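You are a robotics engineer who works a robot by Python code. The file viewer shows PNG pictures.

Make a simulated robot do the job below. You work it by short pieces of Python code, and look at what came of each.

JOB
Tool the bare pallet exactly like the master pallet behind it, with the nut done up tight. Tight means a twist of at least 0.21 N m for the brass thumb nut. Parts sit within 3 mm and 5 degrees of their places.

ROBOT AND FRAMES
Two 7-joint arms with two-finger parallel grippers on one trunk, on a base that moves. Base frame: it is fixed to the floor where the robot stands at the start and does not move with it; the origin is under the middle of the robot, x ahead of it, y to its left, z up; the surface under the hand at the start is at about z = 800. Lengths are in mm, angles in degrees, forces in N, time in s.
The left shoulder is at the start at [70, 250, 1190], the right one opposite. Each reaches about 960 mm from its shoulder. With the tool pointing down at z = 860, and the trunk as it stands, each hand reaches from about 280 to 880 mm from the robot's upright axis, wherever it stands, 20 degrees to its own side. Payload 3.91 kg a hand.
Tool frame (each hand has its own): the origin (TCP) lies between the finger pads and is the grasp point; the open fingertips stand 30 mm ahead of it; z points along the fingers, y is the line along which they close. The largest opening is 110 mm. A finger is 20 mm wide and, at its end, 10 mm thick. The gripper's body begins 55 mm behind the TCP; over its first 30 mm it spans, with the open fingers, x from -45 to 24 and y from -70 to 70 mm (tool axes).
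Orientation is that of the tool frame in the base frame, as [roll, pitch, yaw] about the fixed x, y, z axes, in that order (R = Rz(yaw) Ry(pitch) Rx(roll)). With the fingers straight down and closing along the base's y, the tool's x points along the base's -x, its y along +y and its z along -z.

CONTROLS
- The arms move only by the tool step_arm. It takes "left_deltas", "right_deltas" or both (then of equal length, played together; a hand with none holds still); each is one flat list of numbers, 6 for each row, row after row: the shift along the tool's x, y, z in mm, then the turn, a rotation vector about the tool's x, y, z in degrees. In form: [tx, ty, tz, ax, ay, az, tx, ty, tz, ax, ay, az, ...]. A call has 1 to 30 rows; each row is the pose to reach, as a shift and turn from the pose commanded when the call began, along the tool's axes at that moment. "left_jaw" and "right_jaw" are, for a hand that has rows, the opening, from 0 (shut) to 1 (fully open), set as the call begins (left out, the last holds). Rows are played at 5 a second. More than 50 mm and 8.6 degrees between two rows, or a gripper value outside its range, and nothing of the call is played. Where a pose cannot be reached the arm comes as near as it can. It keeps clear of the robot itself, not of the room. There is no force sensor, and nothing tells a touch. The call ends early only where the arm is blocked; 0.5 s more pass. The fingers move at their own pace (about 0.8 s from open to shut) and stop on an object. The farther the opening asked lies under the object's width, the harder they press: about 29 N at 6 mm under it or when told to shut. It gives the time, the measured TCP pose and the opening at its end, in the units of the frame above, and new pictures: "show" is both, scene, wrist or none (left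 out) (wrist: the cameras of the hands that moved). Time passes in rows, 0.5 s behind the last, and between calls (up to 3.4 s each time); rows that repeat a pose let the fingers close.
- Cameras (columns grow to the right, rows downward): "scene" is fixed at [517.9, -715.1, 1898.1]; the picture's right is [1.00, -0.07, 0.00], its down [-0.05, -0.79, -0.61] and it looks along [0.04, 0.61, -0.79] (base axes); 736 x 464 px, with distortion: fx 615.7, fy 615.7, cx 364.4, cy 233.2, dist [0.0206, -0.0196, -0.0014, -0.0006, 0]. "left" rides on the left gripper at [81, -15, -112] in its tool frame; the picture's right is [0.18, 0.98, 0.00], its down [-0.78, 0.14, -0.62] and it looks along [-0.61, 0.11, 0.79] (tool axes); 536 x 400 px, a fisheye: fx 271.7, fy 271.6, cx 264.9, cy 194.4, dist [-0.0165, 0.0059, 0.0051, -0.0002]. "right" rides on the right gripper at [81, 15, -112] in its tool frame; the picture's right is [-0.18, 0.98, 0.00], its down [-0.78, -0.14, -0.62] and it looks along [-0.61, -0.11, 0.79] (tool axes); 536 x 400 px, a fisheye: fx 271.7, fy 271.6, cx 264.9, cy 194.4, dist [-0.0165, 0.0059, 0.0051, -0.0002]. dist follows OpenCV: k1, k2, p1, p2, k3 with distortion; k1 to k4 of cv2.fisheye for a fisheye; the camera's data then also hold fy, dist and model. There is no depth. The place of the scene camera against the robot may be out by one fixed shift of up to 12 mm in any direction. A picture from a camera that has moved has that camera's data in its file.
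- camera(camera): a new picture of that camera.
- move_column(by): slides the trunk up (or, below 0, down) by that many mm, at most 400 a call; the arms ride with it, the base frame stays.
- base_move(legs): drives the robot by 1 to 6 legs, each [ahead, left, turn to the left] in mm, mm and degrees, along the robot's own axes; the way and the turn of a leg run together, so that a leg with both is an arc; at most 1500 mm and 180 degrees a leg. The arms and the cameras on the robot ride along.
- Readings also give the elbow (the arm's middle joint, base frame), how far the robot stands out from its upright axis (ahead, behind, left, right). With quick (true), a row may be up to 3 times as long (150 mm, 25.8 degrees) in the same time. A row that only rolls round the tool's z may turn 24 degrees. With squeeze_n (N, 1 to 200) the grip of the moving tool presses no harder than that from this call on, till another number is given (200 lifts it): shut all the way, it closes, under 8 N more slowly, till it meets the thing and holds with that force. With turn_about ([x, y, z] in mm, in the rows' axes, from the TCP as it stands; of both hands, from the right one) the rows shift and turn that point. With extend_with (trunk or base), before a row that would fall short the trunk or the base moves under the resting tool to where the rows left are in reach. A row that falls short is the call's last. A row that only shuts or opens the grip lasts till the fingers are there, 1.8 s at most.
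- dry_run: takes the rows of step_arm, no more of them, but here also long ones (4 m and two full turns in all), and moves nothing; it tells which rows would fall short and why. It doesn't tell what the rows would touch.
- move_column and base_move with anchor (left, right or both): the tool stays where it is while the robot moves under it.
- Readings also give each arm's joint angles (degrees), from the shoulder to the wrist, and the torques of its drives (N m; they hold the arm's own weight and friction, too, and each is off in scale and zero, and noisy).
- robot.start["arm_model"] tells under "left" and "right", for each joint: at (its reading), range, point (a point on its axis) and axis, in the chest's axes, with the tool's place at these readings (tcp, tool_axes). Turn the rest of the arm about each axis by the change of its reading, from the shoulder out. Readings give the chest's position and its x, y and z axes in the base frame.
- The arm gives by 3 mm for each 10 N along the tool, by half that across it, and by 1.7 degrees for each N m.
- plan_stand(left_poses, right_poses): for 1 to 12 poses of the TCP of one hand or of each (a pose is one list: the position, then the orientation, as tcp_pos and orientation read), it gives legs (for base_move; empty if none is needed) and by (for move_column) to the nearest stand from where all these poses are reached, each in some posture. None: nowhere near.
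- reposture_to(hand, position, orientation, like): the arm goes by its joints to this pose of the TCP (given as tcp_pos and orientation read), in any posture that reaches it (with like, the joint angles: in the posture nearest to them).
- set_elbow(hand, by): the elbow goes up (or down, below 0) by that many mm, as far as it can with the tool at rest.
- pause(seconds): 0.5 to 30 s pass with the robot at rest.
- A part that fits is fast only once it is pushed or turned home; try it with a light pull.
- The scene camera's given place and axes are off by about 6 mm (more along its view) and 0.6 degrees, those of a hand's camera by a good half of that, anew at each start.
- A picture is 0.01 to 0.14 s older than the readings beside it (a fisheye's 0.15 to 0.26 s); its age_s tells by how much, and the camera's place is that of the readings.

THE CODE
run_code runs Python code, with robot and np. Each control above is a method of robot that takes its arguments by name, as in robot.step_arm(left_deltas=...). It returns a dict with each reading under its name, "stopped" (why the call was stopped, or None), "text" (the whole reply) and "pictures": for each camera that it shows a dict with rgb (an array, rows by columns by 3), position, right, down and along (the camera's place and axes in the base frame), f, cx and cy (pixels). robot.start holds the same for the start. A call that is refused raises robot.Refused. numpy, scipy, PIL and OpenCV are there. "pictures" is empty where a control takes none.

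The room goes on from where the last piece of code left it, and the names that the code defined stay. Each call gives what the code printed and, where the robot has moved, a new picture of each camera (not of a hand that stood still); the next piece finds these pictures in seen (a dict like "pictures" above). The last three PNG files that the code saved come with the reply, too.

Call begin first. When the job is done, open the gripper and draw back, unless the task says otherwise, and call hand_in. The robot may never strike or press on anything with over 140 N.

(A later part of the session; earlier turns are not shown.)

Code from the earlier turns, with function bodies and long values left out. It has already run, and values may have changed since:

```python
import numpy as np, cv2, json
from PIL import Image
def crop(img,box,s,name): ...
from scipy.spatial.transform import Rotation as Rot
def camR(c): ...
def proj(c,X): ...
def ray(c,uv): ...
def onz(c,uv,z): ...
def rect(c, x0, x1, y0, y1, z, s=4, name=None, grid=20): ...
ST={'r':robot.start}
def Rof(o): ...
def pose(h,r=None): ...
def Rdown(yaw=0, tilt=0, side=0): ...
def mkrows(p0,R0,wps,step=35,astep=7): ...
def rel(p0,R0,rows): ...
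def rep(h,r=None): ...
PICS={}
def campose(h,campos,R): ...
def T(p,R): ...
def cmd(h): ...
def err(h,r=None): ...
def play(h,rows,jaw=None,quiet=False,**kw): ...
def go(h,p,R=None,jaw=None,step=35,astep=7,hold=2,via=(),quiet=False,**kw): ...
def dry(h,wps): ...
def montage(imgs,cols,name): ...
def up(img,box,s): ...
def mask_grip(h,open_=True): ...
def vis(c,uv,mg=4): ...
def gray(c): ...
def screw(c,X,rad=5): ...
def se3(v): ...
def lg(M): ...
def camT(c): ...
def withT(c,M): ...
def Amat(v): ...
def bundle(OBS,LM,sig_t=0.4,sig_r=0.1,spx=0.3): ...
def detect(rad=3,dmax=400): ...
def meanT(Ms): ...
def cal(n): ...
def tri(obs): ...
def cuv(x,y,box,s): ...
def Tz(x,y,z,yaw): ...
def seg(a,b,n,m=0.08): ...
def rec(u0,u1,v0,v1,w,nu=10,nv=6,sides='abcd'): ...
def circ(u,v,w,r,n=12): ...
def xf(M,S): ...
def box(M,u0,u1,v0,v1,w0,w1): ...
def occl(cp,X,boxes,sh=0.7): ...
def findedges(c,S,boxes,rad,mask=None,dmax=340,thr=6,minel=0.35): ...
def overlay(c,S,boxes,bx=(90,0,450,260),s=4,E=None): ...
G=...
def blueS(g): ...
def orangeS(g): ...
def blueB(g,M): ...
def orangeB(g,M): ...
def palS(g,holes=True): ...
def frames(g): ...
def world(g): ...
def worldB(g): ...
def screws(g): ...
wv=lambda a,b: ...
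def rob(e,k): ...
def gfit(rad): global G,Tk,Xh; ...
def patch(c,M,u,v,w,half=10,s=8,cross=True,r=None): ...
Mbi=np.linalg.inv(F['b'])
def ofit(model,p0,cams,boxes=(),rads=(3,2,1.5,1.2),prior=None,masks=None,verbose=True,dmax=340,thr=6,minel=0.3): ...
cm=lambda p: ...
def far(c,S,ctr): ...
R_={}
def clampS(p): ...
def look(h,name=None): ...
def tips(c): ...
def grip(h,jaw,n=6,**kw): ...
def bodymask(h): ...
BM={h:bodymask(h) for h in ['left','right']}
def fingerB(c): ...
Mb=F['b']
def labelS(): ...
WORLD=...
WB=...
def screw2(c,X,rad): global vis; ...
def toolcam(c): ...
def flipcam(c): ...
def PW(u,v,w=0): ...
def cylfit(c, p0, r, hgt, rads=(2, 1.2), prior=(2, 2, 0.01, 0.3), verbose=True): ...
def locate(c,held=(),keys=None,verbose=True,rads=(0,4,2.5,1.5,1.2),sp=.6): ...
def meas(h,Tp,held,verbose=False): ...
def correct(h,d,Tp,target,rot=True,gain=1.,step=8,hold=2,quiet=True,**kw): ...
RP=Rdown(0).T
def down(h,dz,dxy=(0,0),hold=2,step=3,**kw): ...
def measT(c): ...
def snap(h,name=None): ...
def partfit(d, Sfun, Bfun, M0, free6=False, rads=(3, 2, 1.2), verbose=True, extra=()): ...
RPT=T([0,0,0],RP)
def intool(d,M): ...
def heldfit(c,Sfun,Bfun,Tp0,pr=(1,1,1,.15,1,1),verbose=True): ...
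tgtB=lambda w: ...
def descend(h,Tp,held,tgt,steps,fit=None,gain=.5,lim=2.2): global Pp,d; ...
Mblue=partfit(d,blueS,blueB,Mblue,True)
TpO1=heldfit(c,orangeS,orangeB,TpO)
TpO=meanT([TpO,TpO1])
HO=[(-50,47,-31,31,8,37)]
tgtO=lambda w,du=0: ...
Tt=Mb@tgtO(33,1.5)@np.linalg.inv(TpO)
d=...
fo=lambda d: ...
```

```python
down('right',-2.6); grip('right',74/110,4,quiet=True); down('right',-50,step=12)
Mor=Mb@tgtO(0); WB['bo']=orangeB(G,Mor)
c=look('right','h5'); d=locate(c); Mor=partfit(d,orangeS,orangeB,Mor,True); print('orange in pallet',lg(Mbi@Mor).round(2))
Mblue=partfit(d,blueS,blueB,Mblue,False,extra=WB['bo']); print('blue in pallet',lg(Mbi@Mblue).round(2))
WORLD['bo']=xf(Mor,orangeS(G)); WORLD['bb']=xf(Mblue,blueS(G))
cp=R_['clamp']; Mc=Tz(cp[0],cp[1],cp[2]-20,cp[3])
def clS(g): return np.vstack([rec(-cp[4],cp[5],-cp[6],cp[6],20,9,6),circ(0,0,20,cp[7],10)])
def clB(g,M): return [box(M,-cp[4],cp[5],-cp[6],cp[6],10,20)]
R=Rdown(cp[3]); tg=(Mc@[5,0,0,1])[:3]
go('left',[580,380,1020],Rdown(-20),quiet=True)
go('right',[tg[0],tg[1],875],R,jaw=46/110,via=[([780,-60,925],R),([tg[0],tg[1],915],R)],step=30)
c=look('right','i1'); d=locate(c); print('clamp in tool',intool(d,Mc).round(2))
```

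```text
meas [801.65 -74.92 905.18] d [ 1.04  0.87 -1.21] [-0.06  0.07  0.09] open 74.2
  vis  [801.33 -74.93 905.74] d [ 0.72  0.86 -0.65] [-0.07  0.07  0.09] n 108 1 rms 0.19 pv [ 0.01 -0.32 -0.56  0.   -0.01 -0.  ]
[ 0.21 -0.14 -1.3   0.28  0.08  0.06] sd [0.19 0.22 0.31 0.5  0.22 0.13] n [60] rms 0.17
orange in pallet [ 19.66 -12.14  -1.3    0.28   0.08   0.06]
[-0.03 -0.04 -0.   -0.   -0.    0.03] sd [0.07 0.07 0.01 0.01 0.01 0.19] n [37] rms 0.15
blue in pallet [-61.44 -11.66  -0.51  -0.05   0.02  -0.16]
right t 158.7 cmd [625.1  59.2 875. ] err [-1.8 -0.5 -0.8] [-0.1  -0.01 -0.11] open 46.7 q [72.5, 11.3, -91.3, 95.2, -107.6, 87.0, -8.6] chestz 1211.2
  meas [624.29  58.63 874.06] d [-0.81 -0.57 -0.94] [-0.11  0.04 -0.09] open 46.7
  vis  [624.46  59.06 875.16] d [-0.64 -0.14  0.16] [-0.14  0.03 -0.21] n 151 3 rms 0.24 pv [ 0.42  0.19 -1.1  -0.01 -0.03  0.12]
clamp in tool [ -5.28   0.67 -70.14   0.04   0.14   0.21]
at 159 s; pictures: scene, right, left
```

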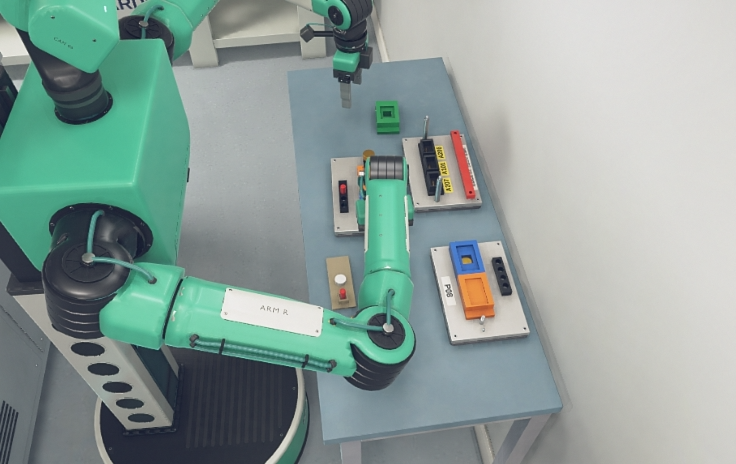

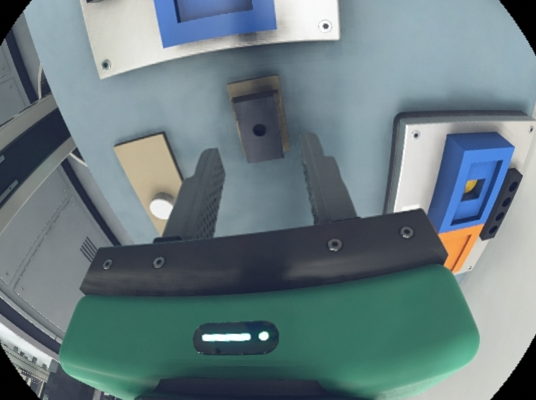

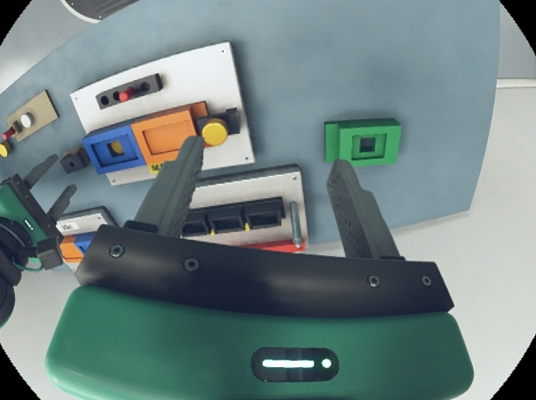

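```python
go('right',[tg[0]+.6,tg[1]+.2,841],step=10)
c=look('right','i2'); d=locate(c); print('clamp in tool',intool(d,Mc).round(2))
grip('right',0,7,squeeze_n=29)
c=look('right','i3'); d=locate(c)
Mn=partfit(d,clS,clB,Mc,False); print('clamp in tool',intool(d,Mn).round(2)); TpC=np.linalg.inv(d['T'])@Mn
del WORLD['clamp']
down('right',-70,step=10)
c=look('right','i4'); TpC1=heldfit(c,clS,clB,TpC,pr=(1,1,.3,.15,.5,1))
Image.fromarray(overlay(c,xf(c['T']@TpC1,clS(G)),[],(180,70,350,230),5)).save('a.png')
```

```text
right t 160.0 cmd [625.7  59.4 841. ] err [0.4 0.2 0.2] [-0.1  -0.01 -0.11] open 46.7 q [70.2, 11.0, -93.1, 92.9, -110.0, 84.3, -9.7] chestz 1211.2
  meas [626.31  58.84 840.84] d [ 0.61 -0.56 -0.16] [-0.06  0.04 -0.16] open 46.7
  vis  [625.73  59.35 840.67] d [ 0.04 -0.05 -0.33] [-0.09  0.02 -0.16] n 151 3 rms 0.27 pv [ 0.54 -0.55  0.17 -0.02 -0.03  0.01]
clamp in tool [ -4.95  -0.64 -35.65   0.03   0.09   0.16]
right t 161.8 cmd [625.7  59.4 841. ] err [0.2 0.2 0.4] [-0.11  0.09 -0.11] open 25.9 q [70.2, 11.0, -93.1, 92.9, -109.9, 84.3, -9.7] chestz 1211.2
  meas [626.11  58.81 841.02] d [ 0.41 -0.6   0.02] [-0.08  0.11 -0.16] open 25.9
  vis  [625.37  59.47 840.67] d [-0.33  0.07 -0.33] [-0.15  0.1  -0.19] n 139 3 rms 0.25 pv [ 0.71 -0.7   0.36 -0.01 -0.07  0.03]
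[-0.1   0.3  -0.   -0.    0.   -0.07] sd [0.1  0.14 0.01 0.01 0.01 0.59] n [18] rms 0.29
clamp in tool [ -4.94   0.06 -35.64   0.11   0.15   0.11]
  meas [625.02  58.61 912.04] d [-0.68 -0.79  1.04] [-0.1   0.11 -0.09] open 25.9
    held [ -4.99   0.3  -35.71   0.09   0.06  -0.27] n 29
at 164 s; pictures: scene, right, a.png
```

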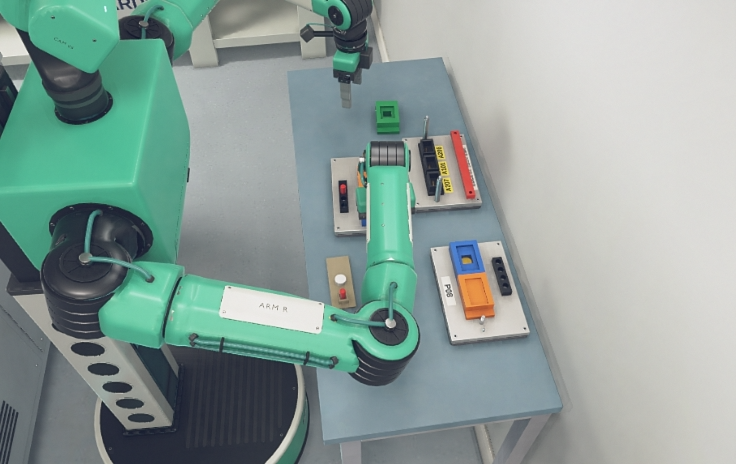

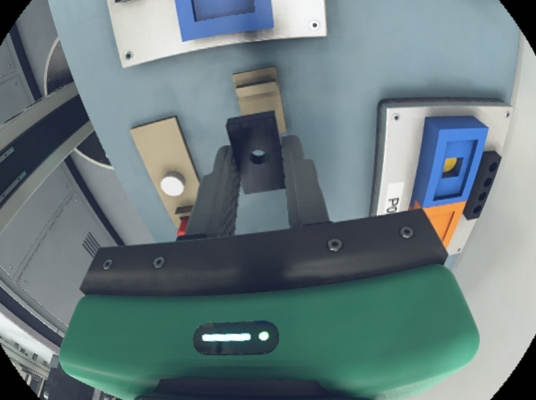

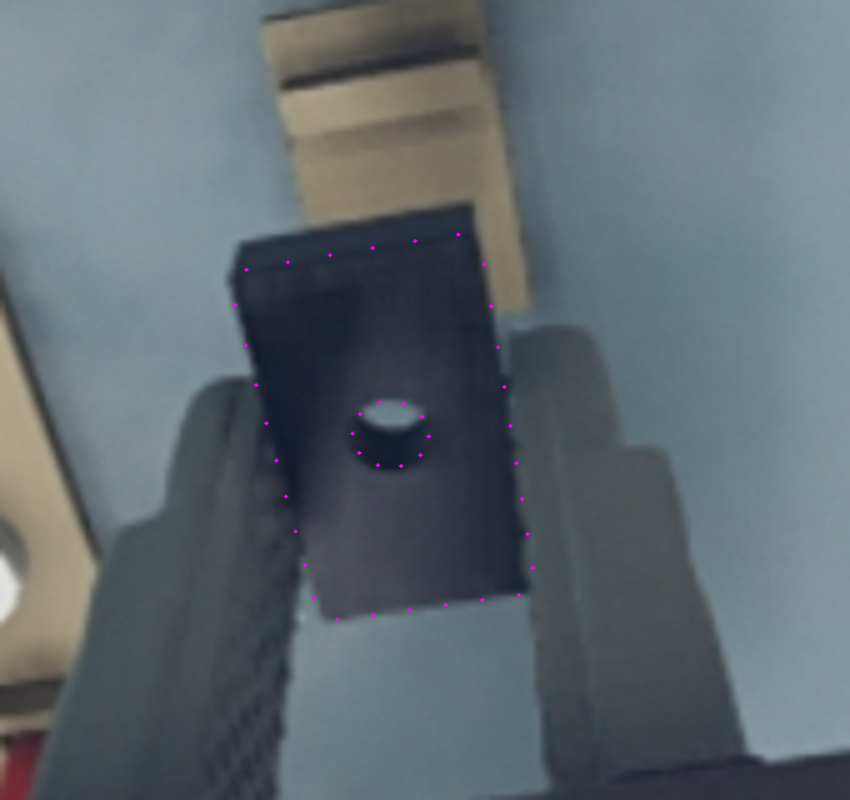

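```python
TpC=RPT@se3(np.array([-4.97,.25,-35.68,0,.08,-.05])); HC=[(-21,29,-15,15,14,37)]
tgtC=lambda w: Tz(83,-12,w,0)
Tt=Mb@tgtC(32)@np.linalg.inv(TpC); print(Tt[:3,3])
go('right',Tt[:3,3]+[0,0,25],Tt[:3,:3],via=[(cmd('right')[0]+[0,0,15],cmd('right')[1])],step=30)
go('right',Tt[:3,3],Tt[:3,:3],step=12)
fc=lambda d:heldfit(d,clS,clB,TpC,pr=(1,1,.3,.15,.5,1))
d,Pp=meas('right',TpC,HC,True); fc(d)
for i,w in enumerate((24,20.5,19)):
    correct('right',d,TpC,tgtC(w),rot=(i==0))
    d,Pp=meas('right',TpC,HC,True); fc(d)
Image.fromarray(overlay(d,np.vstack([WORLD['b'],WORLD['bo'],xf(d['T']@TpC,clS(G))]),[],(90,0,450,260),3.5,E=d['E'])).save('a.png')
```

```text
[ 803.67943122 -138.8970143   890.18959577]
right t 166.3 cmd [ 803.7 -138.9  915.2] err [ 1.9  0.6 -1.1] [-0.02 -0.   -0.2 ] open 25.9 q [78.0, 26.6, -86.1, 76.6, -100.3, 86.0, -42.2] chestz 1210.6
right t 167.5 cmd [ 803.7 -138.9  890.2] err [ 1.8  0.6 -0.9] [-0.02 -0.   -0.2 ] open 25.9 q [76.2, 26.1, -86.9, 75.5, -101.4, 83.9, -42.5] chestz 1210.6
  vis  [ 804.78 -138.34  889.43] d [ 1.1   0.56 -0.76] [-0.07  0.01 -0.08] n 56 1 rms 0.17 pv [ 1.01 -0.3  -0.25  0.03 -0.01 -0.03]
  k45 part in pallet [ 82.53 -10.88  31.24] rot [-0.01 -0.07 -0.08] | tcp-cmd [ 1.1   0.56 -0.76] open 25.9 tq [26.02, 0.36, 11.51, 3.46, 0.01, -0.11, -0.05]
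    held [ -5.02   0.44 -35.7    0.01  -0.3    0.32] n 27
  vis  [ 803.37 -138.69  883.76] d [0.79 0.76 0.81] [-0.13  0.06 -0.2 ] n 57 1 rms 0.19 pv [ 0.79 -0.14 -0.36  0.02 -0.03 -0.02]
  k46 part in pallet [ 82.82 -12.33  25.56] rot [-0.05 -0.06 -0.11] | tcp-cmd [0.79 0.76 0.81] open 25.9 tq [26.09, 0.31, 11.49, 3.22, -0.08, -0.17, -0.06]
    held [ -4.9    0.39 -35.81   0.01  -0.1    0.31] n 29
  vis  [ 803.27 -138.99  878.37] d [0.36 0.63 0.49] [-0.09  0.08 -0.19] n 58 1 rms 0.18 pv [ 0.37  0.63 -0.31  0.01 -0.02 -0.01]
  k47 part in pallet [ 83.09 -12.45  20.18] rot [-0.07 -0.02 -0.1 ] | tcp-cmd [0.36 0.63 0.49] open 25.9 tq [26.41, -0.3, 11.6, 3.35, 0.01, -0.04, -0.01]
    held [ -4.86   0.38 -35.82   0.01  -0.04   0.3 ] n 30
  vis  [ 803.33 -139.08  877.18] d [-0.03  0.44  0.48] [-0.1   0.08 -0.23] n 59 1 rms 0.22 pv [ 0.6  -0.2  -0.92 -0.01 -0.03 -0.01]
  k48 part in pallet [ 83.18 -12.39  18.99] rot [-0.07 -0.03 -0.15] | tcp-cmd [-0.03  0.44  0.48] open 25.9 tq [26.31, -0.52, 11.71, 3.16, 0.0, -0.05, -0.06]
    held [ -4.82   0.34 -35.84   0.02   0.04   0.26] n 31
at 170 s; pictures: scene, right, a.png
```

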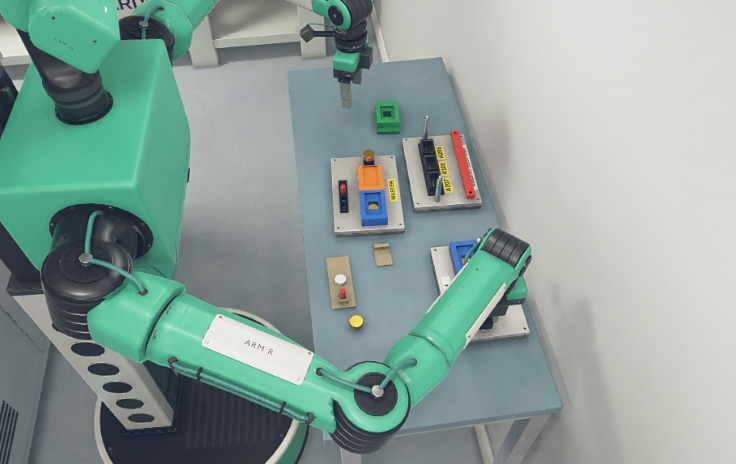

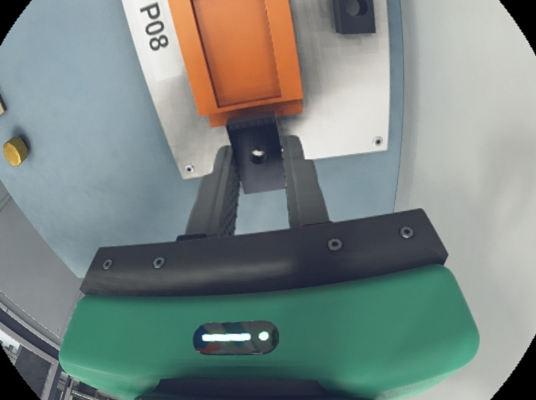

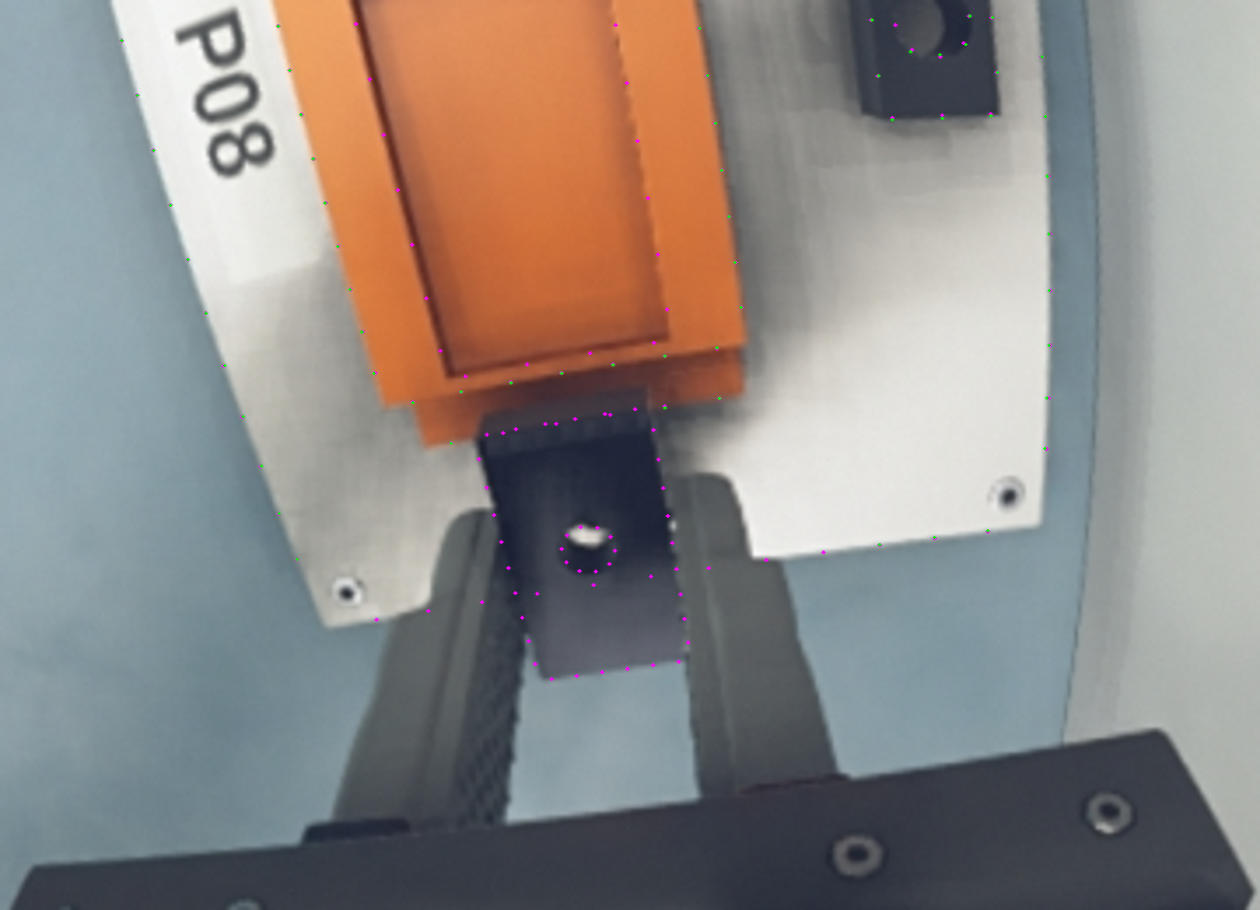

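```python
descend('right',TpC,HC,tgtC(0)[:3,3]+[-.1,-.05,0],[1.5,2,2,2,2,2,2,2],fc,gain=.4)
Image.fromarray(up(d['rgb'],(180,70,350,230),5)).save('a.png')
```

```text
k49 part in pallet [ 83.32 -11.38  16.78] rot [-0.07 -0.04 -0.15] | tcp-cmd [ 0.85  0.23 -0.23] open 25.9 tq [26.12, -0.01, 11.61, 3.32, -0.01, 0.0, 0.0]
    held [ -4.82   0.34 -35.85   0.02   0.03   0.28] n 32
  k50 part in pallet [ 83.24 -12.37  15.46] rot [ 0.01 -0.03 -0.1 ] | tcp-cmd [0.1  0.11 0.45] open 25.9 tq [25.78, -0.68, 11.5, 3.12, 0.01, -0.14, -0.09]
    held [ -4.83   0.35 -35.83   0.02   0.02   0.29] n 32
  k51 part in pallet [ 82.89 -12.29  13.1 ] rot [-0.  -0.1 -0.1] | tcp-cmd [0.04 0.36 0.09] open 25.9 tq [25.65, -0.07, 11.45, 3.76, 0.11, -0.15, -0.09]
    held [ -4.83   0.33 -35.87   0.02   0.06   0.35] n 32
  k52 part in pallet [ 83.03 -12.37  11.31] rot [-0.04 -0.01 -0.12] | tcp-cmd [-0.11  0.16  0.29] open 25.9 tq [26.16, -0.65, 11.31, 3.44, -0.07, -0.09, -0.1]
    held [ -4.81   0.33 -35.88   0.02   0.07   0.37] n 31
  k53 part in pallet [ 83.18 -12.37   9.44] rot [-0.05 -0.08 -0.14] | tcp-cmd [-0.23 -0.    0.43] open 25.9 tq [26.15, -0.49, 11.42, 3.43, 0.04, -0.04, -0.06]
    held [ -4.8    0.32 -35.84   0.02   0.05   0.35] n 31
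  k54 part in pallet [ 83.37 -12.31   7.03] rot [-0.02 -0.05 -0.14] | tcp-cmd [-0.3  -0.33  0.01] open 25.9 tq [26.05, -0.17, 11.48, 3.69, -0.03, -0.11, -0.01]
    held [ -4.95   0.13 -35.68   0.02  -0.05   0.69] n 28
  k55 part in pallet [ 83.39 -12.34   5.67] rot [-0.06 -0.07 -0.15] | tcp-cmd [-0.4  -0.53  0.66] open 25.9 tq [25.92, -0.64, 11.23, 3.59, 0.02, -0.03, -0.07]
    held [ -4.99   0.2  -35.72   0.02  -0.41   0.49] n 28
  k56 part in pallet [ 82.9  -11.58   3.1 ] rot [-0.11 -0.13 -0.17] | tcp-cmd [ 0.26 -0.17  0.09] open 25.9 tq [26.73, -0.86, 11.55, 3.44, -0.04, -0.24, -0.02]
    held [ -4.84   0.16 -35.8    0.02  -0.04   0.39] n 28
at 175 s; pictures: scene, right, a.png
```

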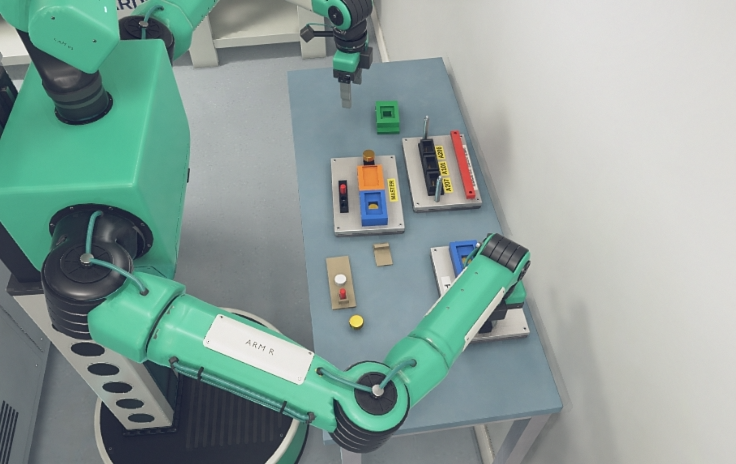

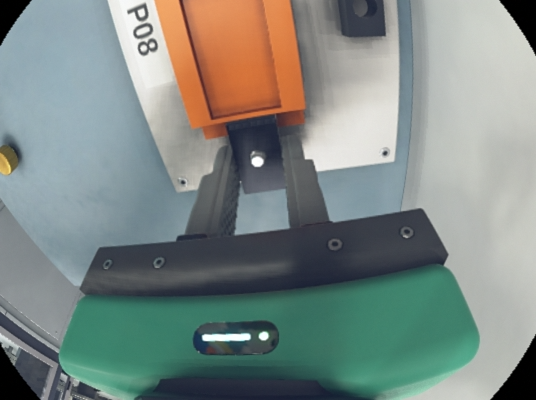

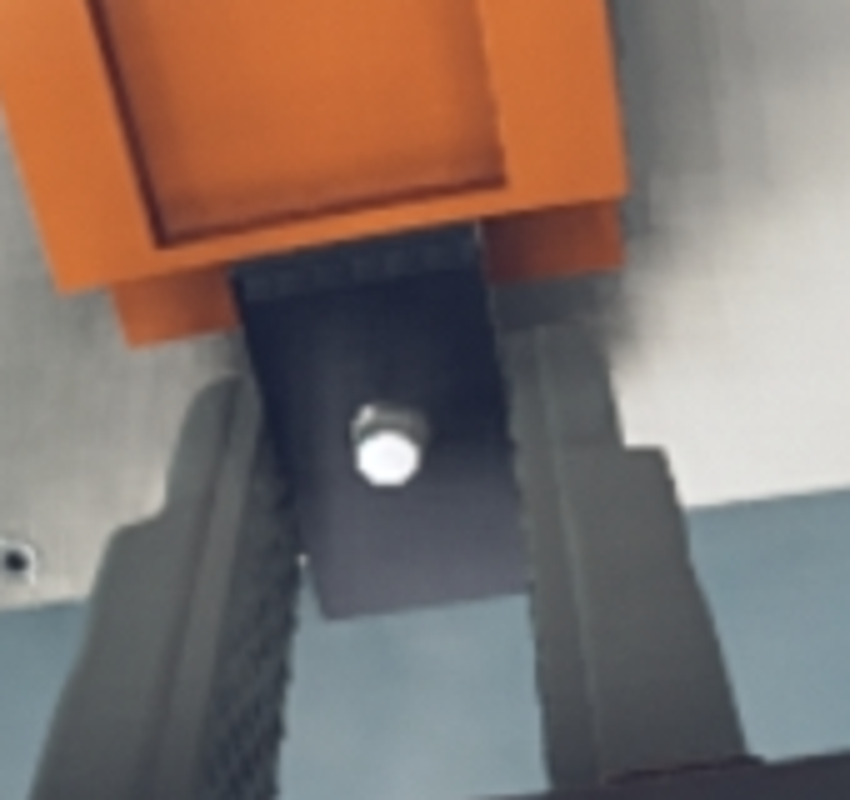

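```python
descend('right',TpC,HC,tgtC(0)[:3,3],[2,1.5,1.5,1.5],fc,gain=.2,lim=3)
```

```text
k57 part in pallet [ 82.92 -11.6    1.57] rot [-0.08 -0.1  -0.14] | tcp-cmd [ 0.31 -0.18  0.56] open 25.9 tq [25.74, 0.1, 11.44, 3.6, -0.02, -0.21, -0.08]
    held [ -4.92   0.26 -35.69   0.02  -0.37   0.48] n 32
  k58 part in pallet [ 82.87 -11.58   0.25] rot [-0.03 -0.19 -0.18] | tcp-cmd [ 0.36 -0.06  0.75] open 25.9 tq [25.51, -1.89, 11.09, 3.84, 0.3, -0.41, -0.05]
    held [ -4.91   0.26 -35.74   0.02  -0.46   0.21] n 32
  k59 part in pallet [ 82.89 -11.56   0.24] rot [-0.04 -0.25 -0.18] | tcp-cmd [ 0.48 -0.01  2.24] open 25.9 tq [23.94, -2.07, 10.09, 4.2, 0.35, -0.68, -0.06]
    held [ -4.93   0.29 -35.72   0.02  -0.4    0.33] n 33
  k60 part in pallet [ 82.9  -11.54   0.23] rot [-0.05 -0.25 -0.18] | tcp-cmd [0.59 0.   3.74] open 25.9 tq [22.78, -2.25, 9.6, 4.09, 0.27, -0.85, -0.04]
    held [ -4.94   0.27 -35.72   0.02  -0.41   0.23] n 32
stall, lag 3.63
at 178 s; pictures: scene
```

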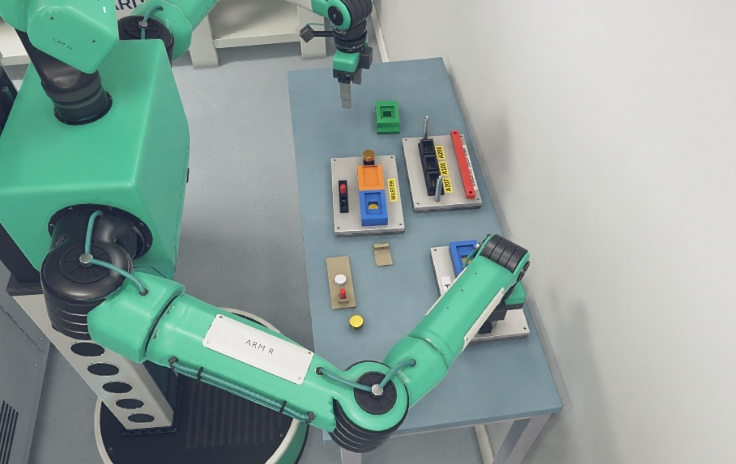

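```python
down('right',-3.3); grip('right',46/110,4,quiet=True); down('right',-45,step=12)
Mcl=Mb@tgtC(0.2); WB['bc']=clB(G,Mcl)
c=look('right','i5'); d=locate(c); Mcl=partfit(d,clS,clB,Mcl,False,extra=WB['bo']); print('clamp in pallet',lg(Mbi@Mcl).round(2))
WORLD['bc']=xf(Mcl,clS(G)[:30])
a=up(d['rgb'],(180,40,350,200),4)
np_=R_['nut']; R=Rdown(0)
go('right',[np_[0],np_[1],880],R,jaw=46/110,via=[([760,-130,930],Rdown(-70)),([np_[0],np_[1],915],R)],step=30)
c=look('right','j1'); d=locate(c)
p,E=ofit(lambda p:circ(p[0],p[1],820.8,p[2],32),[np_[0],np_[1],13.6],[d],masks=[BM['right']])
montage([a,overlay(d,circ(p[0],p[1],820.8,p[2],32),[],(180,40,350,200),4)],2,'a.png')
S=np.vstack([circ(np_[0],np_[1],z,14,24) for z in (820.8,808.8,806.8)])
Image.fromarray(overlay(cal('c4'),S,[],(150,65,215,125),12)).save('b.png')
```

```text
meas [ 803.18 -138.42  903.33] d [-0.37  0.2   0.33] [-0.25  0.06 -0.27] open 45.8
  vis  [ 803.4  -138.05  902.75] d [-0.15  0.58 -0.25] [-0.27  0.04 -0.23] n 60 1 rms 0.18 pv [ 0.37  0.24  0.57 -0.02 -0.02 -0.04]
[ 0.17  0.61  0.   -0.   -0.    0.16] sd [0.13 0.07 0.01 0.01 0.01 0.31] n [28] rms 0.25
clamp in pallet [ 83.17 -11.39   0.2   -0.    -0.     0.16]
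right t 185.3 cmd [ 554.8 -107.3  880. ] err [-0.  -0.3  1.5] [-0.2 -0.2  0.1] open 45.8 q [74.7, 36.7, -96.6, 121.6, -109.1, 83.4, -93.3] chestz 1212.9
  meas [ 554.44 -107.52  880.91] d [-0.39 -0.22  0.91] [-0.18 -0.11  0.08] open 45.8
  vis  [ 552.67 -107.58  880.83] d [-2.17 -0.28  0.83] [-0.18 -0.1   0.19] n 35 1 rms 0.18 pv [ 1.78 -0.06  0.08  0.    0.01 -0.11]
[ 555.29 -107.21   13.8 ] sd [0.07 0.08 0.05] n [32] rms 0.17
at 185 s; pictures: scene, right, a.png, b.png
```

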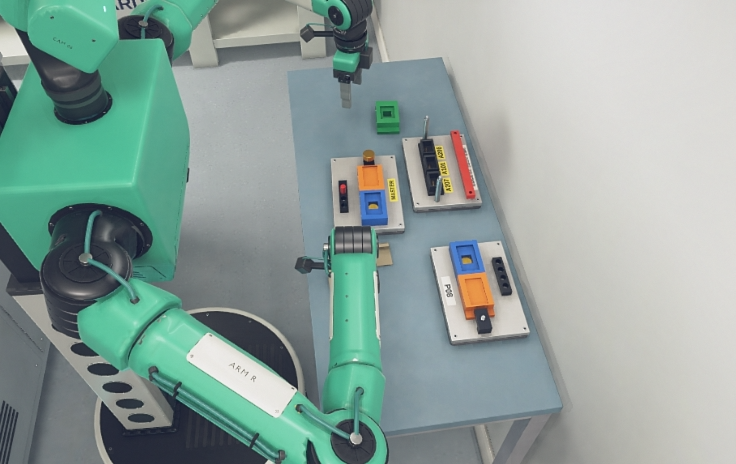

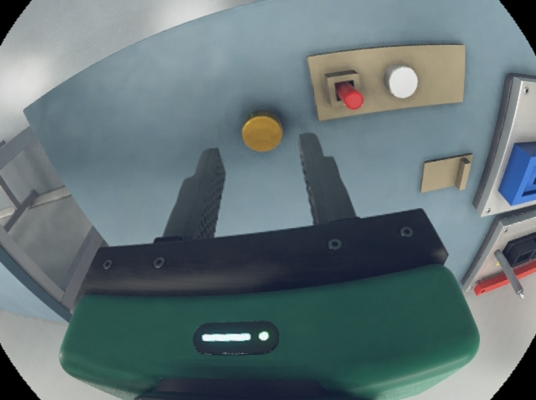

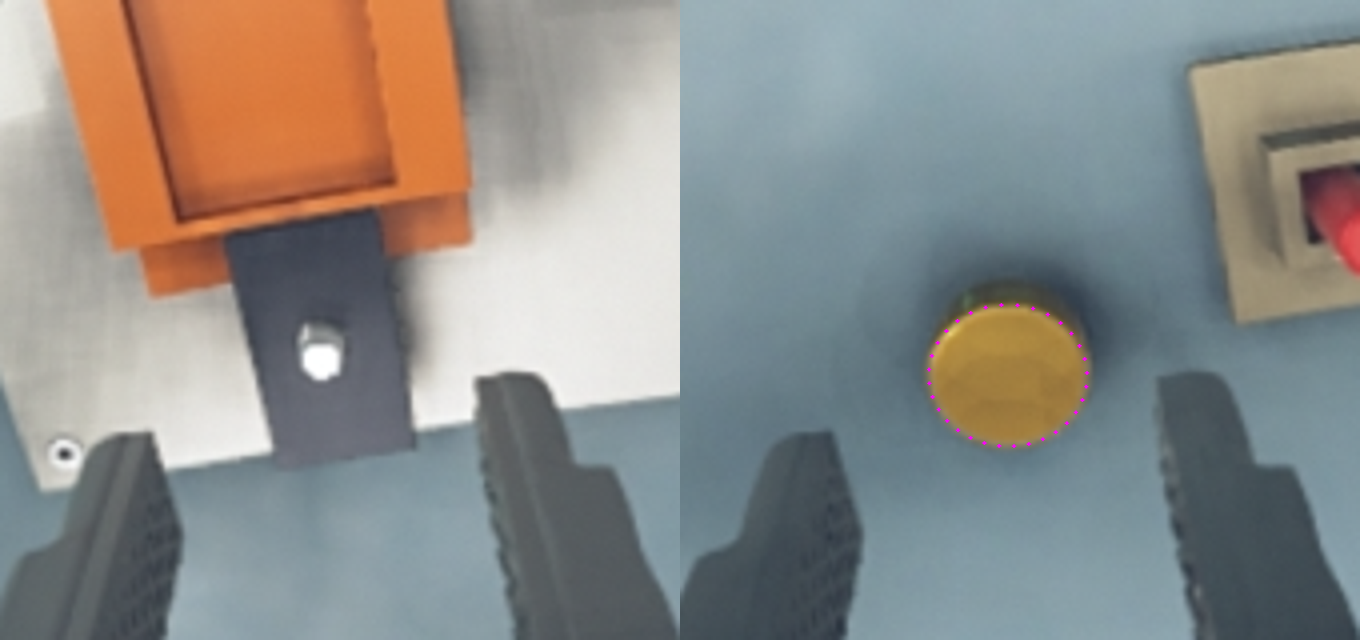

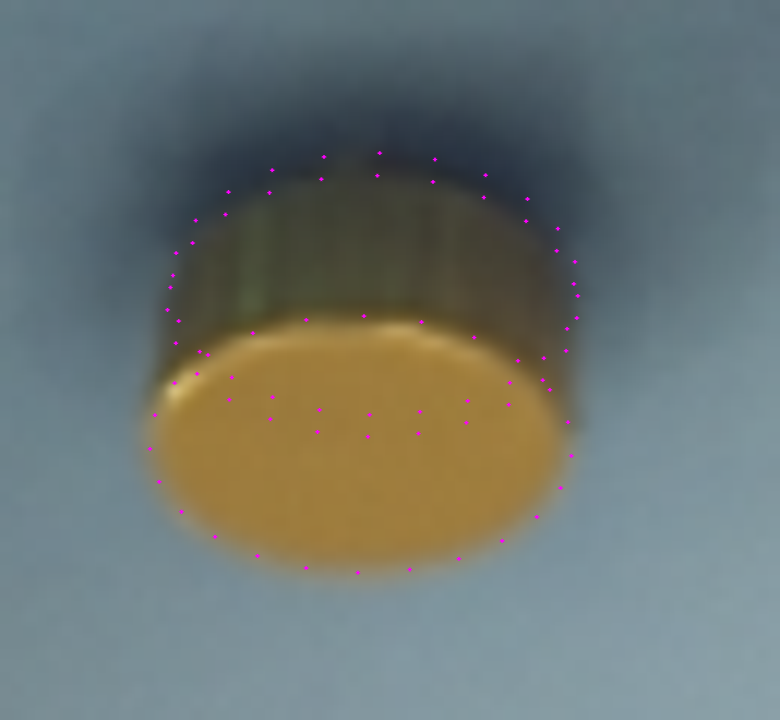

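```python
WORLD['nut']=circ(555.1,-107.25,820.8,13.7,24)
go('right',[557.0,-107.0,848],step=10)
for k in range(3):
    c=look('right',f'j2{k}'); d=locate(c)
    p,E=ofit(lambda p:circ(p[0],p[1],820.8,p[2],32),[555.1,-107.25,13.7],[d],masks=[BM['right']])
    e=np.r_[p[:2],840]-d['T'][:3,3]; print('   off',e.round(2))
    if k<2: go('right',cmd('right')[0]+e*[1,1,.6 if k==0 else 1],step=5)
```

```text
right t 186.6 cmd [ 557. -107.  848.] err [-1.  -1.7  1.9] [-0.2 -0.2  0.1] open 45.8 q [72.0, 36.3, -98.4, 119.0, -112.4, 81.0, -94.4] chestz 1212.9
  meas [ 556.38 -108.79  848.88] d [-0.62 -1.79  0.88] [-0.17 -0.13  0.12] open 45.8
  vis  [ 556.17 -108.37  848.35] d [-0.83 -1.37  0.35] [-0.1  -0.15  0.09] n 55 0 rms 0.21 pv [ 0.21  0.42  0.53 -0.06 -0.01  0.03]
[ 555.16 -107.26   13.77] sd [0.07 0.07 0.05] n [31] rms 0.22
   off [-1.01  1.11 -8.35]
right t 187.5 cmd [ 556.  -105.9  843. ] err [ 0.3 -0.3  0. ] [-0.2 -0.2  0.1] open 45.8 q [71.5, 36.0, -98.6, 118.6, -113.1, 80.6, -94.3] chestz 1212.9
  meas [ 555.89 -106.36  843.21] d [-0.1  -0.47  0.22] [-0.18 -0.15  0.16] open 45.8
  vis  [ 555.87 -106.47  843.49] d [-0.12 -0.58  0.5 ] [-0.09 -0.17  0.11] n 56 0 rms 0.25 pv [ 0.02 -0.11 -0.27 -0.09 -0.01  0.05]
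[ 555.22 -107.17   13.8 ] sd [0.06 0.07 0.05] n [31] rms 0.17
   off [-0.66 -0.7  -3.49]
right t 188.2 cmd [ 555.3 -106.6  839.5] err [-0.   0.5  1.2] [-0.2 -0.2  0.1] open 45.8 q [71.3, 36.0, -98.8, 118.5, -113.4, 80.4, -94.3] chestz 1212.9
  meas [ 555.79 -106.64  840.26] d [ 0.45 -0.05  0.76] [-0.18 -0.15  0.17] open 45.8
  vis  [ 554.69 -107.13  840.13] d [-0.64 -0.54  0.63] [-0.11 -0.16  0.15] n 56 0 rms 0.25 pv [ 1.1  -0.49  0.13 -0.07 -0.01  0.02]
[ 555.17 -107.23   13.76] sd [0.07 0.07 0.05] n [32] rms 0.21
   off [ 0.47 -0.09 -0.13]
at 188 s; pictures: scene, right
```

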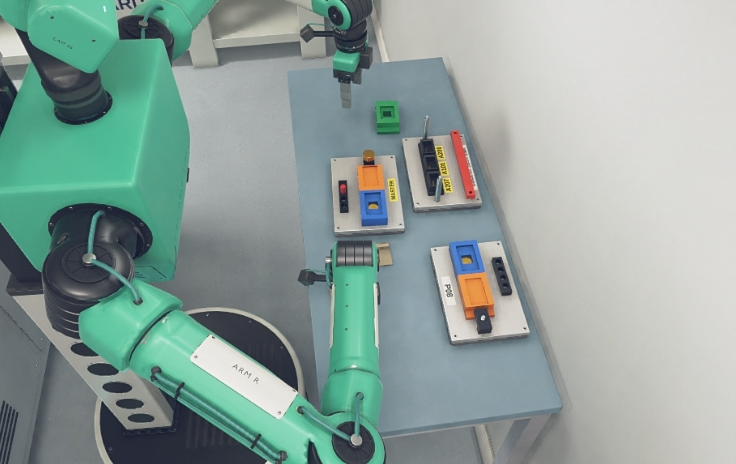

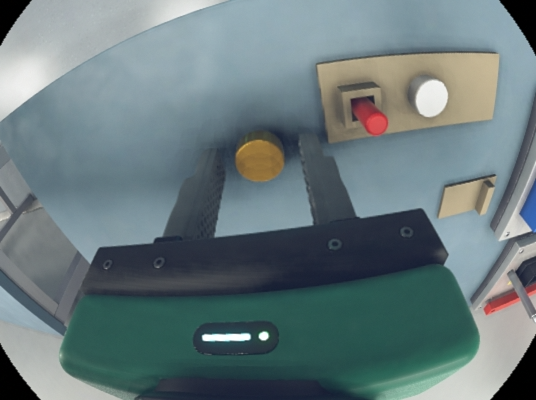

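```python
grip('right',0,7,squeeze_n=20)
c=look('right','j3'); del WORLD['nut']; HN=[(-16,16,-16,16,18,41)]; d=locate(c,HN)
zt=d['T'][2,3]-820.8; print(zt)
hn=cylfit(PICS['j22'],[-.5,0,19.3],13.75,20); hn=cylfit(c,[-.5,0,zt],13.75,20)
down('right',-70,step=10)
c=look('right','j4'); hn=cylfit(c,[-.5,0,zt],13.75,20)
montage([up(PICS[n]['rgb'],(215,115,305,205),6) for n in ['j22','j3','j4']],3,'a.png')
```

```text
right t 190.6 cmd [ 555.3 -106.6  839.5] err [-0.4 -2.2  2.1] [0.  0.  0.1] open 27.1 q [71.2, 36.3, -98.7, 118.6, -113.3, 80.2, -94.5] chestz 1212.9
  meas [ 554.45 -108.28  841.04] d [-0.89 -1.69  1.53] [0.07 0.01 0.08] open 27.1
  vis  [ 554.15 -108.7   841.61] d [-1.19 -2.11  2.1 ] [ 0.12 -0.01  0.1 ] n 32 0 rms 0.19 pv [ 0.3  -0.42 -0.57 -0.04 -0.02 -0.02]
20.80641937030657
  held top in tool [-0.39 -0.06 19.3  13.74] n 32
  held top in tool [-1.25 -0.04 20.81 13.78] n 29
  meas [ 555.   -106.99  909.73] d [-0.33 -0.4   0.23] [0.12 0.04 0.14] open 27.1
  held top in tool [-1.1   0.16 20.81 13.69] n 30
at 193 s; pictures: scene, right, a.png
```

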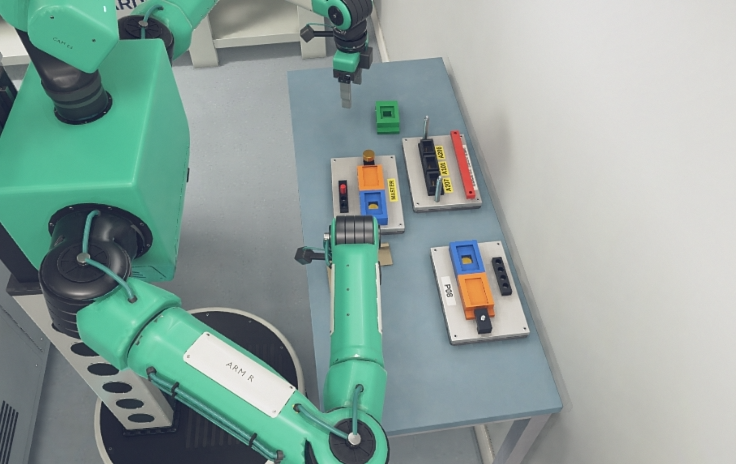

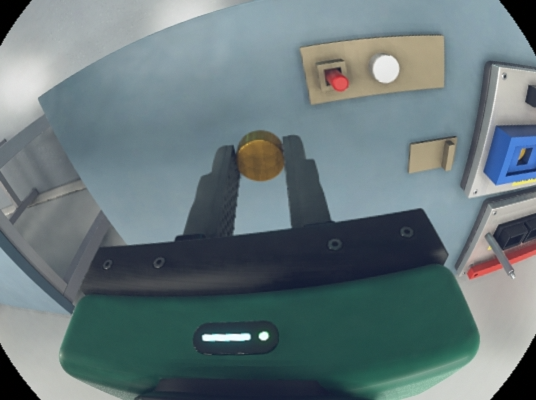

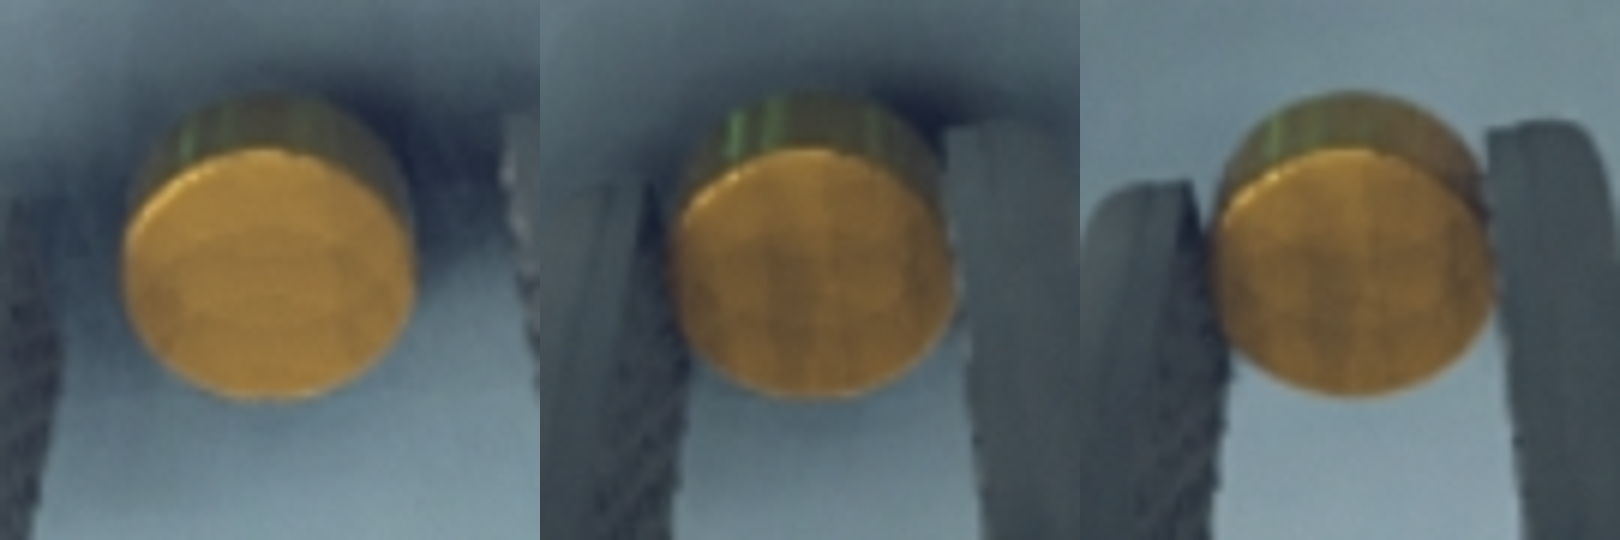

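```python
go('right',[555.3,-106.6,845],step=12)
for dz in (2,1.5,1.5,1.2,1.2):
    down('right',dz); c=snap('right'); d=locate(c,HN); print('    meas z',measT(c)[2,3].round(2),'cmd',cmd('right')[0][2].round(2),'tq',ST['r']['right_joint torques'])
    hn=cylfit(c,[-.5,0,19.8],13.75,20)
```

```text
right t 194.2 cmd [ 555.3 -106.6  845. ] err [ 0.  -1.1 -1.2] [0.  0.  0.1] open 27.1 q [71.1, 36.3, -98.1, 118.8, -113.0, 80.8, -94.6] chestz 1212.9
  vis  [ 554.93 -107.7   843.04] d [-0.37 -1.1   0.04] [0.12 0.02 0.11] n 33 0 rms 0.25 pv [-0.96 -1.41 -0.82 -0.05 -0.03  0.  ]
    meas z 842.23 cmd 843.0 tq [18.32, -0.09, 9.95, 4.59, -0.03, -0.08, -0.02]
  held top in tool [-0.48  0.1  19.8  13.61] n 28
  vis  [ 554.68 -107.69  841.54] d [-0.62 -1.09  0.04] [0.1  0.01 0.13] n 33 0 rms 0.22 pv [ 0.31 -1.27 -0.3  -0.04 -0.03 -0.03]
    meas z 841.25 cmd 841.5 tq [18.5, 0.8, 10.23, 5.07, 0.08, -0.01, -0.03]
  held top in tool [-0.49  0.06 19.8  13.63] n 29
  vis  [ 555.   -108.63  841.93] d [-0.3  -2.03  1.93] [ 0.1  -0.05  0.12] n 32 0 rms 0.14 pv [ 0.47 -0.19 -0.16 -0.01 -0.   -0.01]
    meas z 841.77 cmd 840.0 tq [17.57, 0.93, 9.09, 5.03, 0.09, 0.06, 0.0]
  held top in tool [-0.61  0.03 19.8  13.68] n 28
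  vis  [ 554.88 -108.73  841.94] d [-0.42 -2.13  3.14] [ 0.1  -0.06  0.13] n 32 0 rms 0.13 pv [ 0.49 -0.28 -0.17 -0.02 -0.01 -0.02]
    meas z 841.77 cmd 838.8 tq [17.04, 0.11, 8.64, 4.42, 0.22, 0.02, -0.04]
  held top in tool [-0.62  0.04 19.8  13.7 ] n 29
  vis  [ 554.85 -108.69  841.86] d [-0.45 -2.09  4.26] [ 0.09 -0.11  0.14] n 32 0 rms 0.14 pv [ 0.54 -0.33 -0.18 -0.01 -0.   -0.02]
    meas z 841.68 cmd 837.6 tq [15.3, 0.52, 7.25, 3.7, 0.16, -0.12, -0.09]
  held top in tool [-0.62  0.08 19.8  13.69] n 30
at 198 s; pictures: scene, right
```

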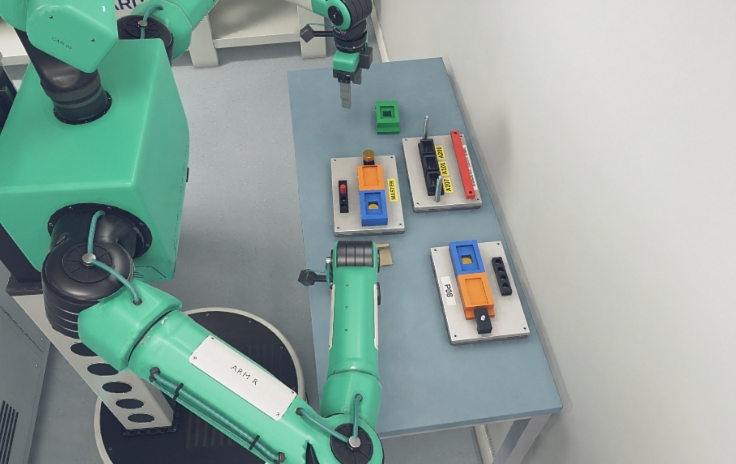

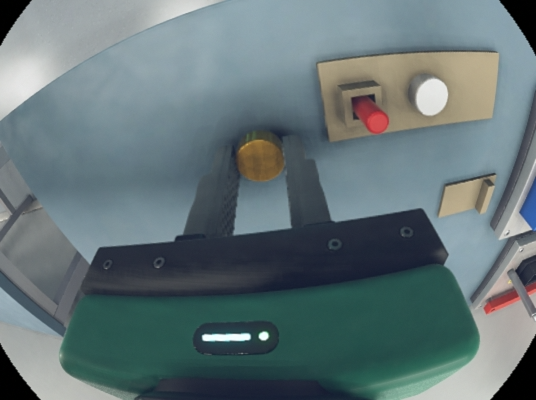

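```python
down('right',-80,step=12)
hn=cylfit(snap('right'),[-1.3,0,21],13.75,20)
TpN=T([-1.28,.08,41.8],RP); HN=[(-16,14,-15,15,19,35)]
def nutT(w,yaw,Tp=None,du=0,dv=0):
    Tp=TpN if Tp is None else Tp
    R=Rdown(yaw); return PW(83+du,-12+dv,w)-R@Tp[:3,3],R
dry('right',[nutT(45,30),nutT(45,-40),nutT(45,-115)])
p,R=nutT(45,30); go('right',p,R,via=[([p[0],p[1],930],R)],step=30)
d,Pp=meas('right',TpN,HN,True)
def turn(h,pivot,deg,dz=0,astep=12,hold=2,quiet=True,**kw):
    # turn about the vertical through pivot (tool frame point) from the commanded pose
    p,R=cmd(h); c0=p+R@pivot; n=max(1,int(np.ceil(abs(deg)/astep))); rows=[]
    for i in range(1,n+1):
        Ri=Rot.from_euler('z',deg*i/n,degrees=True).as_matrix()@R; rows.append((c0-Ri@pivot+[0,0,-dz*i/n],Ri))
    return play(h,rows+[rows[-1]]*hold,quiet=quiet,**kw)
for i in range(5):
    turn('right',TpN[:3,3],-28,astep=8); d,Pp=meas('right',TpN,HN,False)
print(ST['r']['right_joint angles'])
```

```text
held top in tool [-1.26  0.17 21.   13.71] n 30
every row is in reach
right t 202.5 cmd [ 802.7 -134.7  909.3] err [-0.8 -0.7 -1.5] [0.12 0.19 0.1 ] open 27.1 q [80.7, 26.4, -91.5, 76.7, -96.9, 82.4, -159.1] chestz 1211.2
  vis  [ 801.74 -136.15  907.97] d [-0.91 -1.47 -1.34] [0.22 0.15 0.  ] n 118 2 rms 0.26 pv [ 1.01 -0.89  0.21 -0.06 -0.03  0.09]
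  k61 part in pallet [ 84.27 -13.08  43.66] rot [  0.14   0.29 117.65] | tcp-cmd [-0.91 -1.47 -1.34] open 27.1 tq [26.01, -0.84, 11.46, 2.16, 0.01, 0.07, 0.0]
  k62 part in pallet [ 84.37 -12.65  44.01] rot [-0.01 -0.15 89.83] | tcp-cmd [-0.66 -1.33 -0.99] open 27.1 tq [26.48, -0.75, 11.51, 2.67, 0.03, -0.03, -0.07]
  k63 part in pallet [ 84.23 -12.85  44.68] rot [ 0.23  0.01 61.96] | tcp-cmd [-0.94 -1.37 -0.32] open 27.1 tq [25.53, 0.3, 11.5, 3.38, -0.04, -0.12, -0.12]
  k64 part in pallet [ 82.87 -12.22  43.96] rot [ 0.13 -0.34 33.82] | tcp-cmd [-0.4   0.32 -1.05] open 27.1 tq [26.23, -0.04, 11.41, 2.92, 0.07, -0.16, -0.06]
  k65 part in pallet [ 83.03 -11.88  44.83] rot [-0.08  0.08  5.76] | tcp-cmd [ 0.18 -0.07 -0.17] open 27.1 tq [26.55, 0.09, 11.52, 3.2, 0.03, -0.04, -0.06]
  k66 part in pallet [ 83.02 -11.05  45.22] rot [  0.07  -0.22 -22.29] | tcp-cmd [0.93 0.19 0.21] open 27.1 tq [26.1, 0.27, 11.1, 3.19, 0.06, -0.09, -0.08]
[77.4, 25.7, -86.3, 76.1, -101.0, 85.4, -19.2]
at 209 s; pictures: scene, right
```

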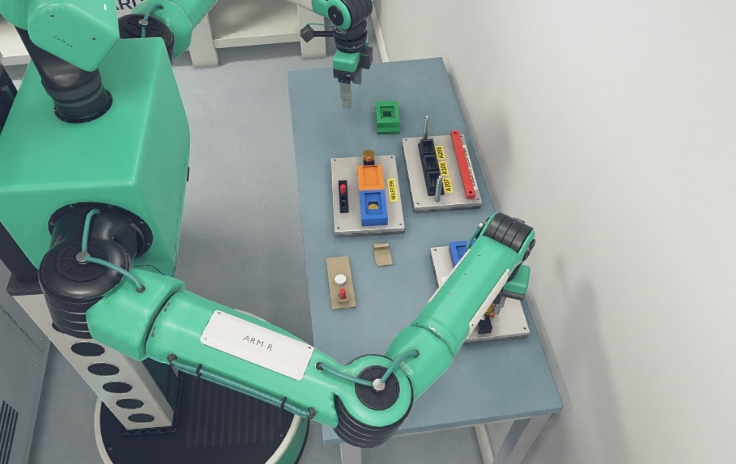

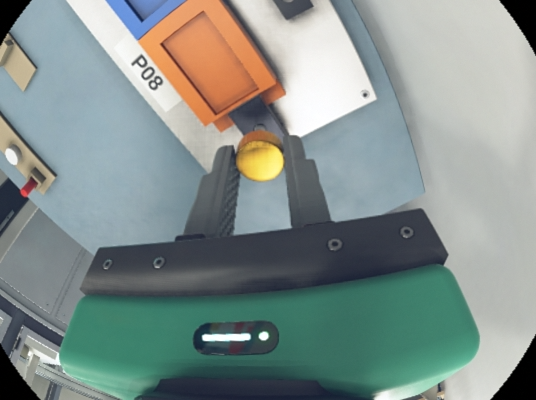

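```python
turn('right',TpN[:3,3],140,astep=16)
d,Pp=meas('right',TpN,HN)
for w in (35,31,29.5):
    correct('right',d,TpN,Tz(83,-12,w,0),rot=False); d,Pp=meas('right',TpN,HN)
fn=lambda d: cylfit(d,[-1.28,.1,21],13.72,20)
fn(d)
```

```text
k67 part in pallet [ 84.12 -11.37  44.56] rot [ -0.18   0.07 117.37] | tcp-cmd [ 0.76 -1.01 -0.44] open 27.1 tq [26.34, -0.67, 11.47, 2.57, 0.01, 0.09, -0.04]
  k68 part in pallet [ 82.82 -12.24  34.85] rot [ -0.11   0.12 117.31] | tcp-cmd [ 0.51 -0.89 -0.59] open 27.1 tq [25.81, -0.26, 11.37, 2.9, 0.01, -0.07, -0.01]
  k69 part in pallet [ 83.05 -13.2   30.32] rot [ -0.15   0.12 117.3 ] | tcp-cmd [-0.67 -0.96 -1.28] open 27.1 tq [26.59, -0.14, 11.37, 2.95, -0.03, 0.04, -0.05]
  k70 part in pallet [ 83.22 -11.21  30.28] rot [ -0.19   0.15 117.32] | tcp-cmd [ 0.15 -1.14 -0.5 ] open 27.1 tq [26.52, -0.04, 11.32, 2.95, -0.02, 0.0, 0.0]
  held top in tool [-1.17  0.13 21.   13.87] n 24
at 214 s; pictures: scene, right
```

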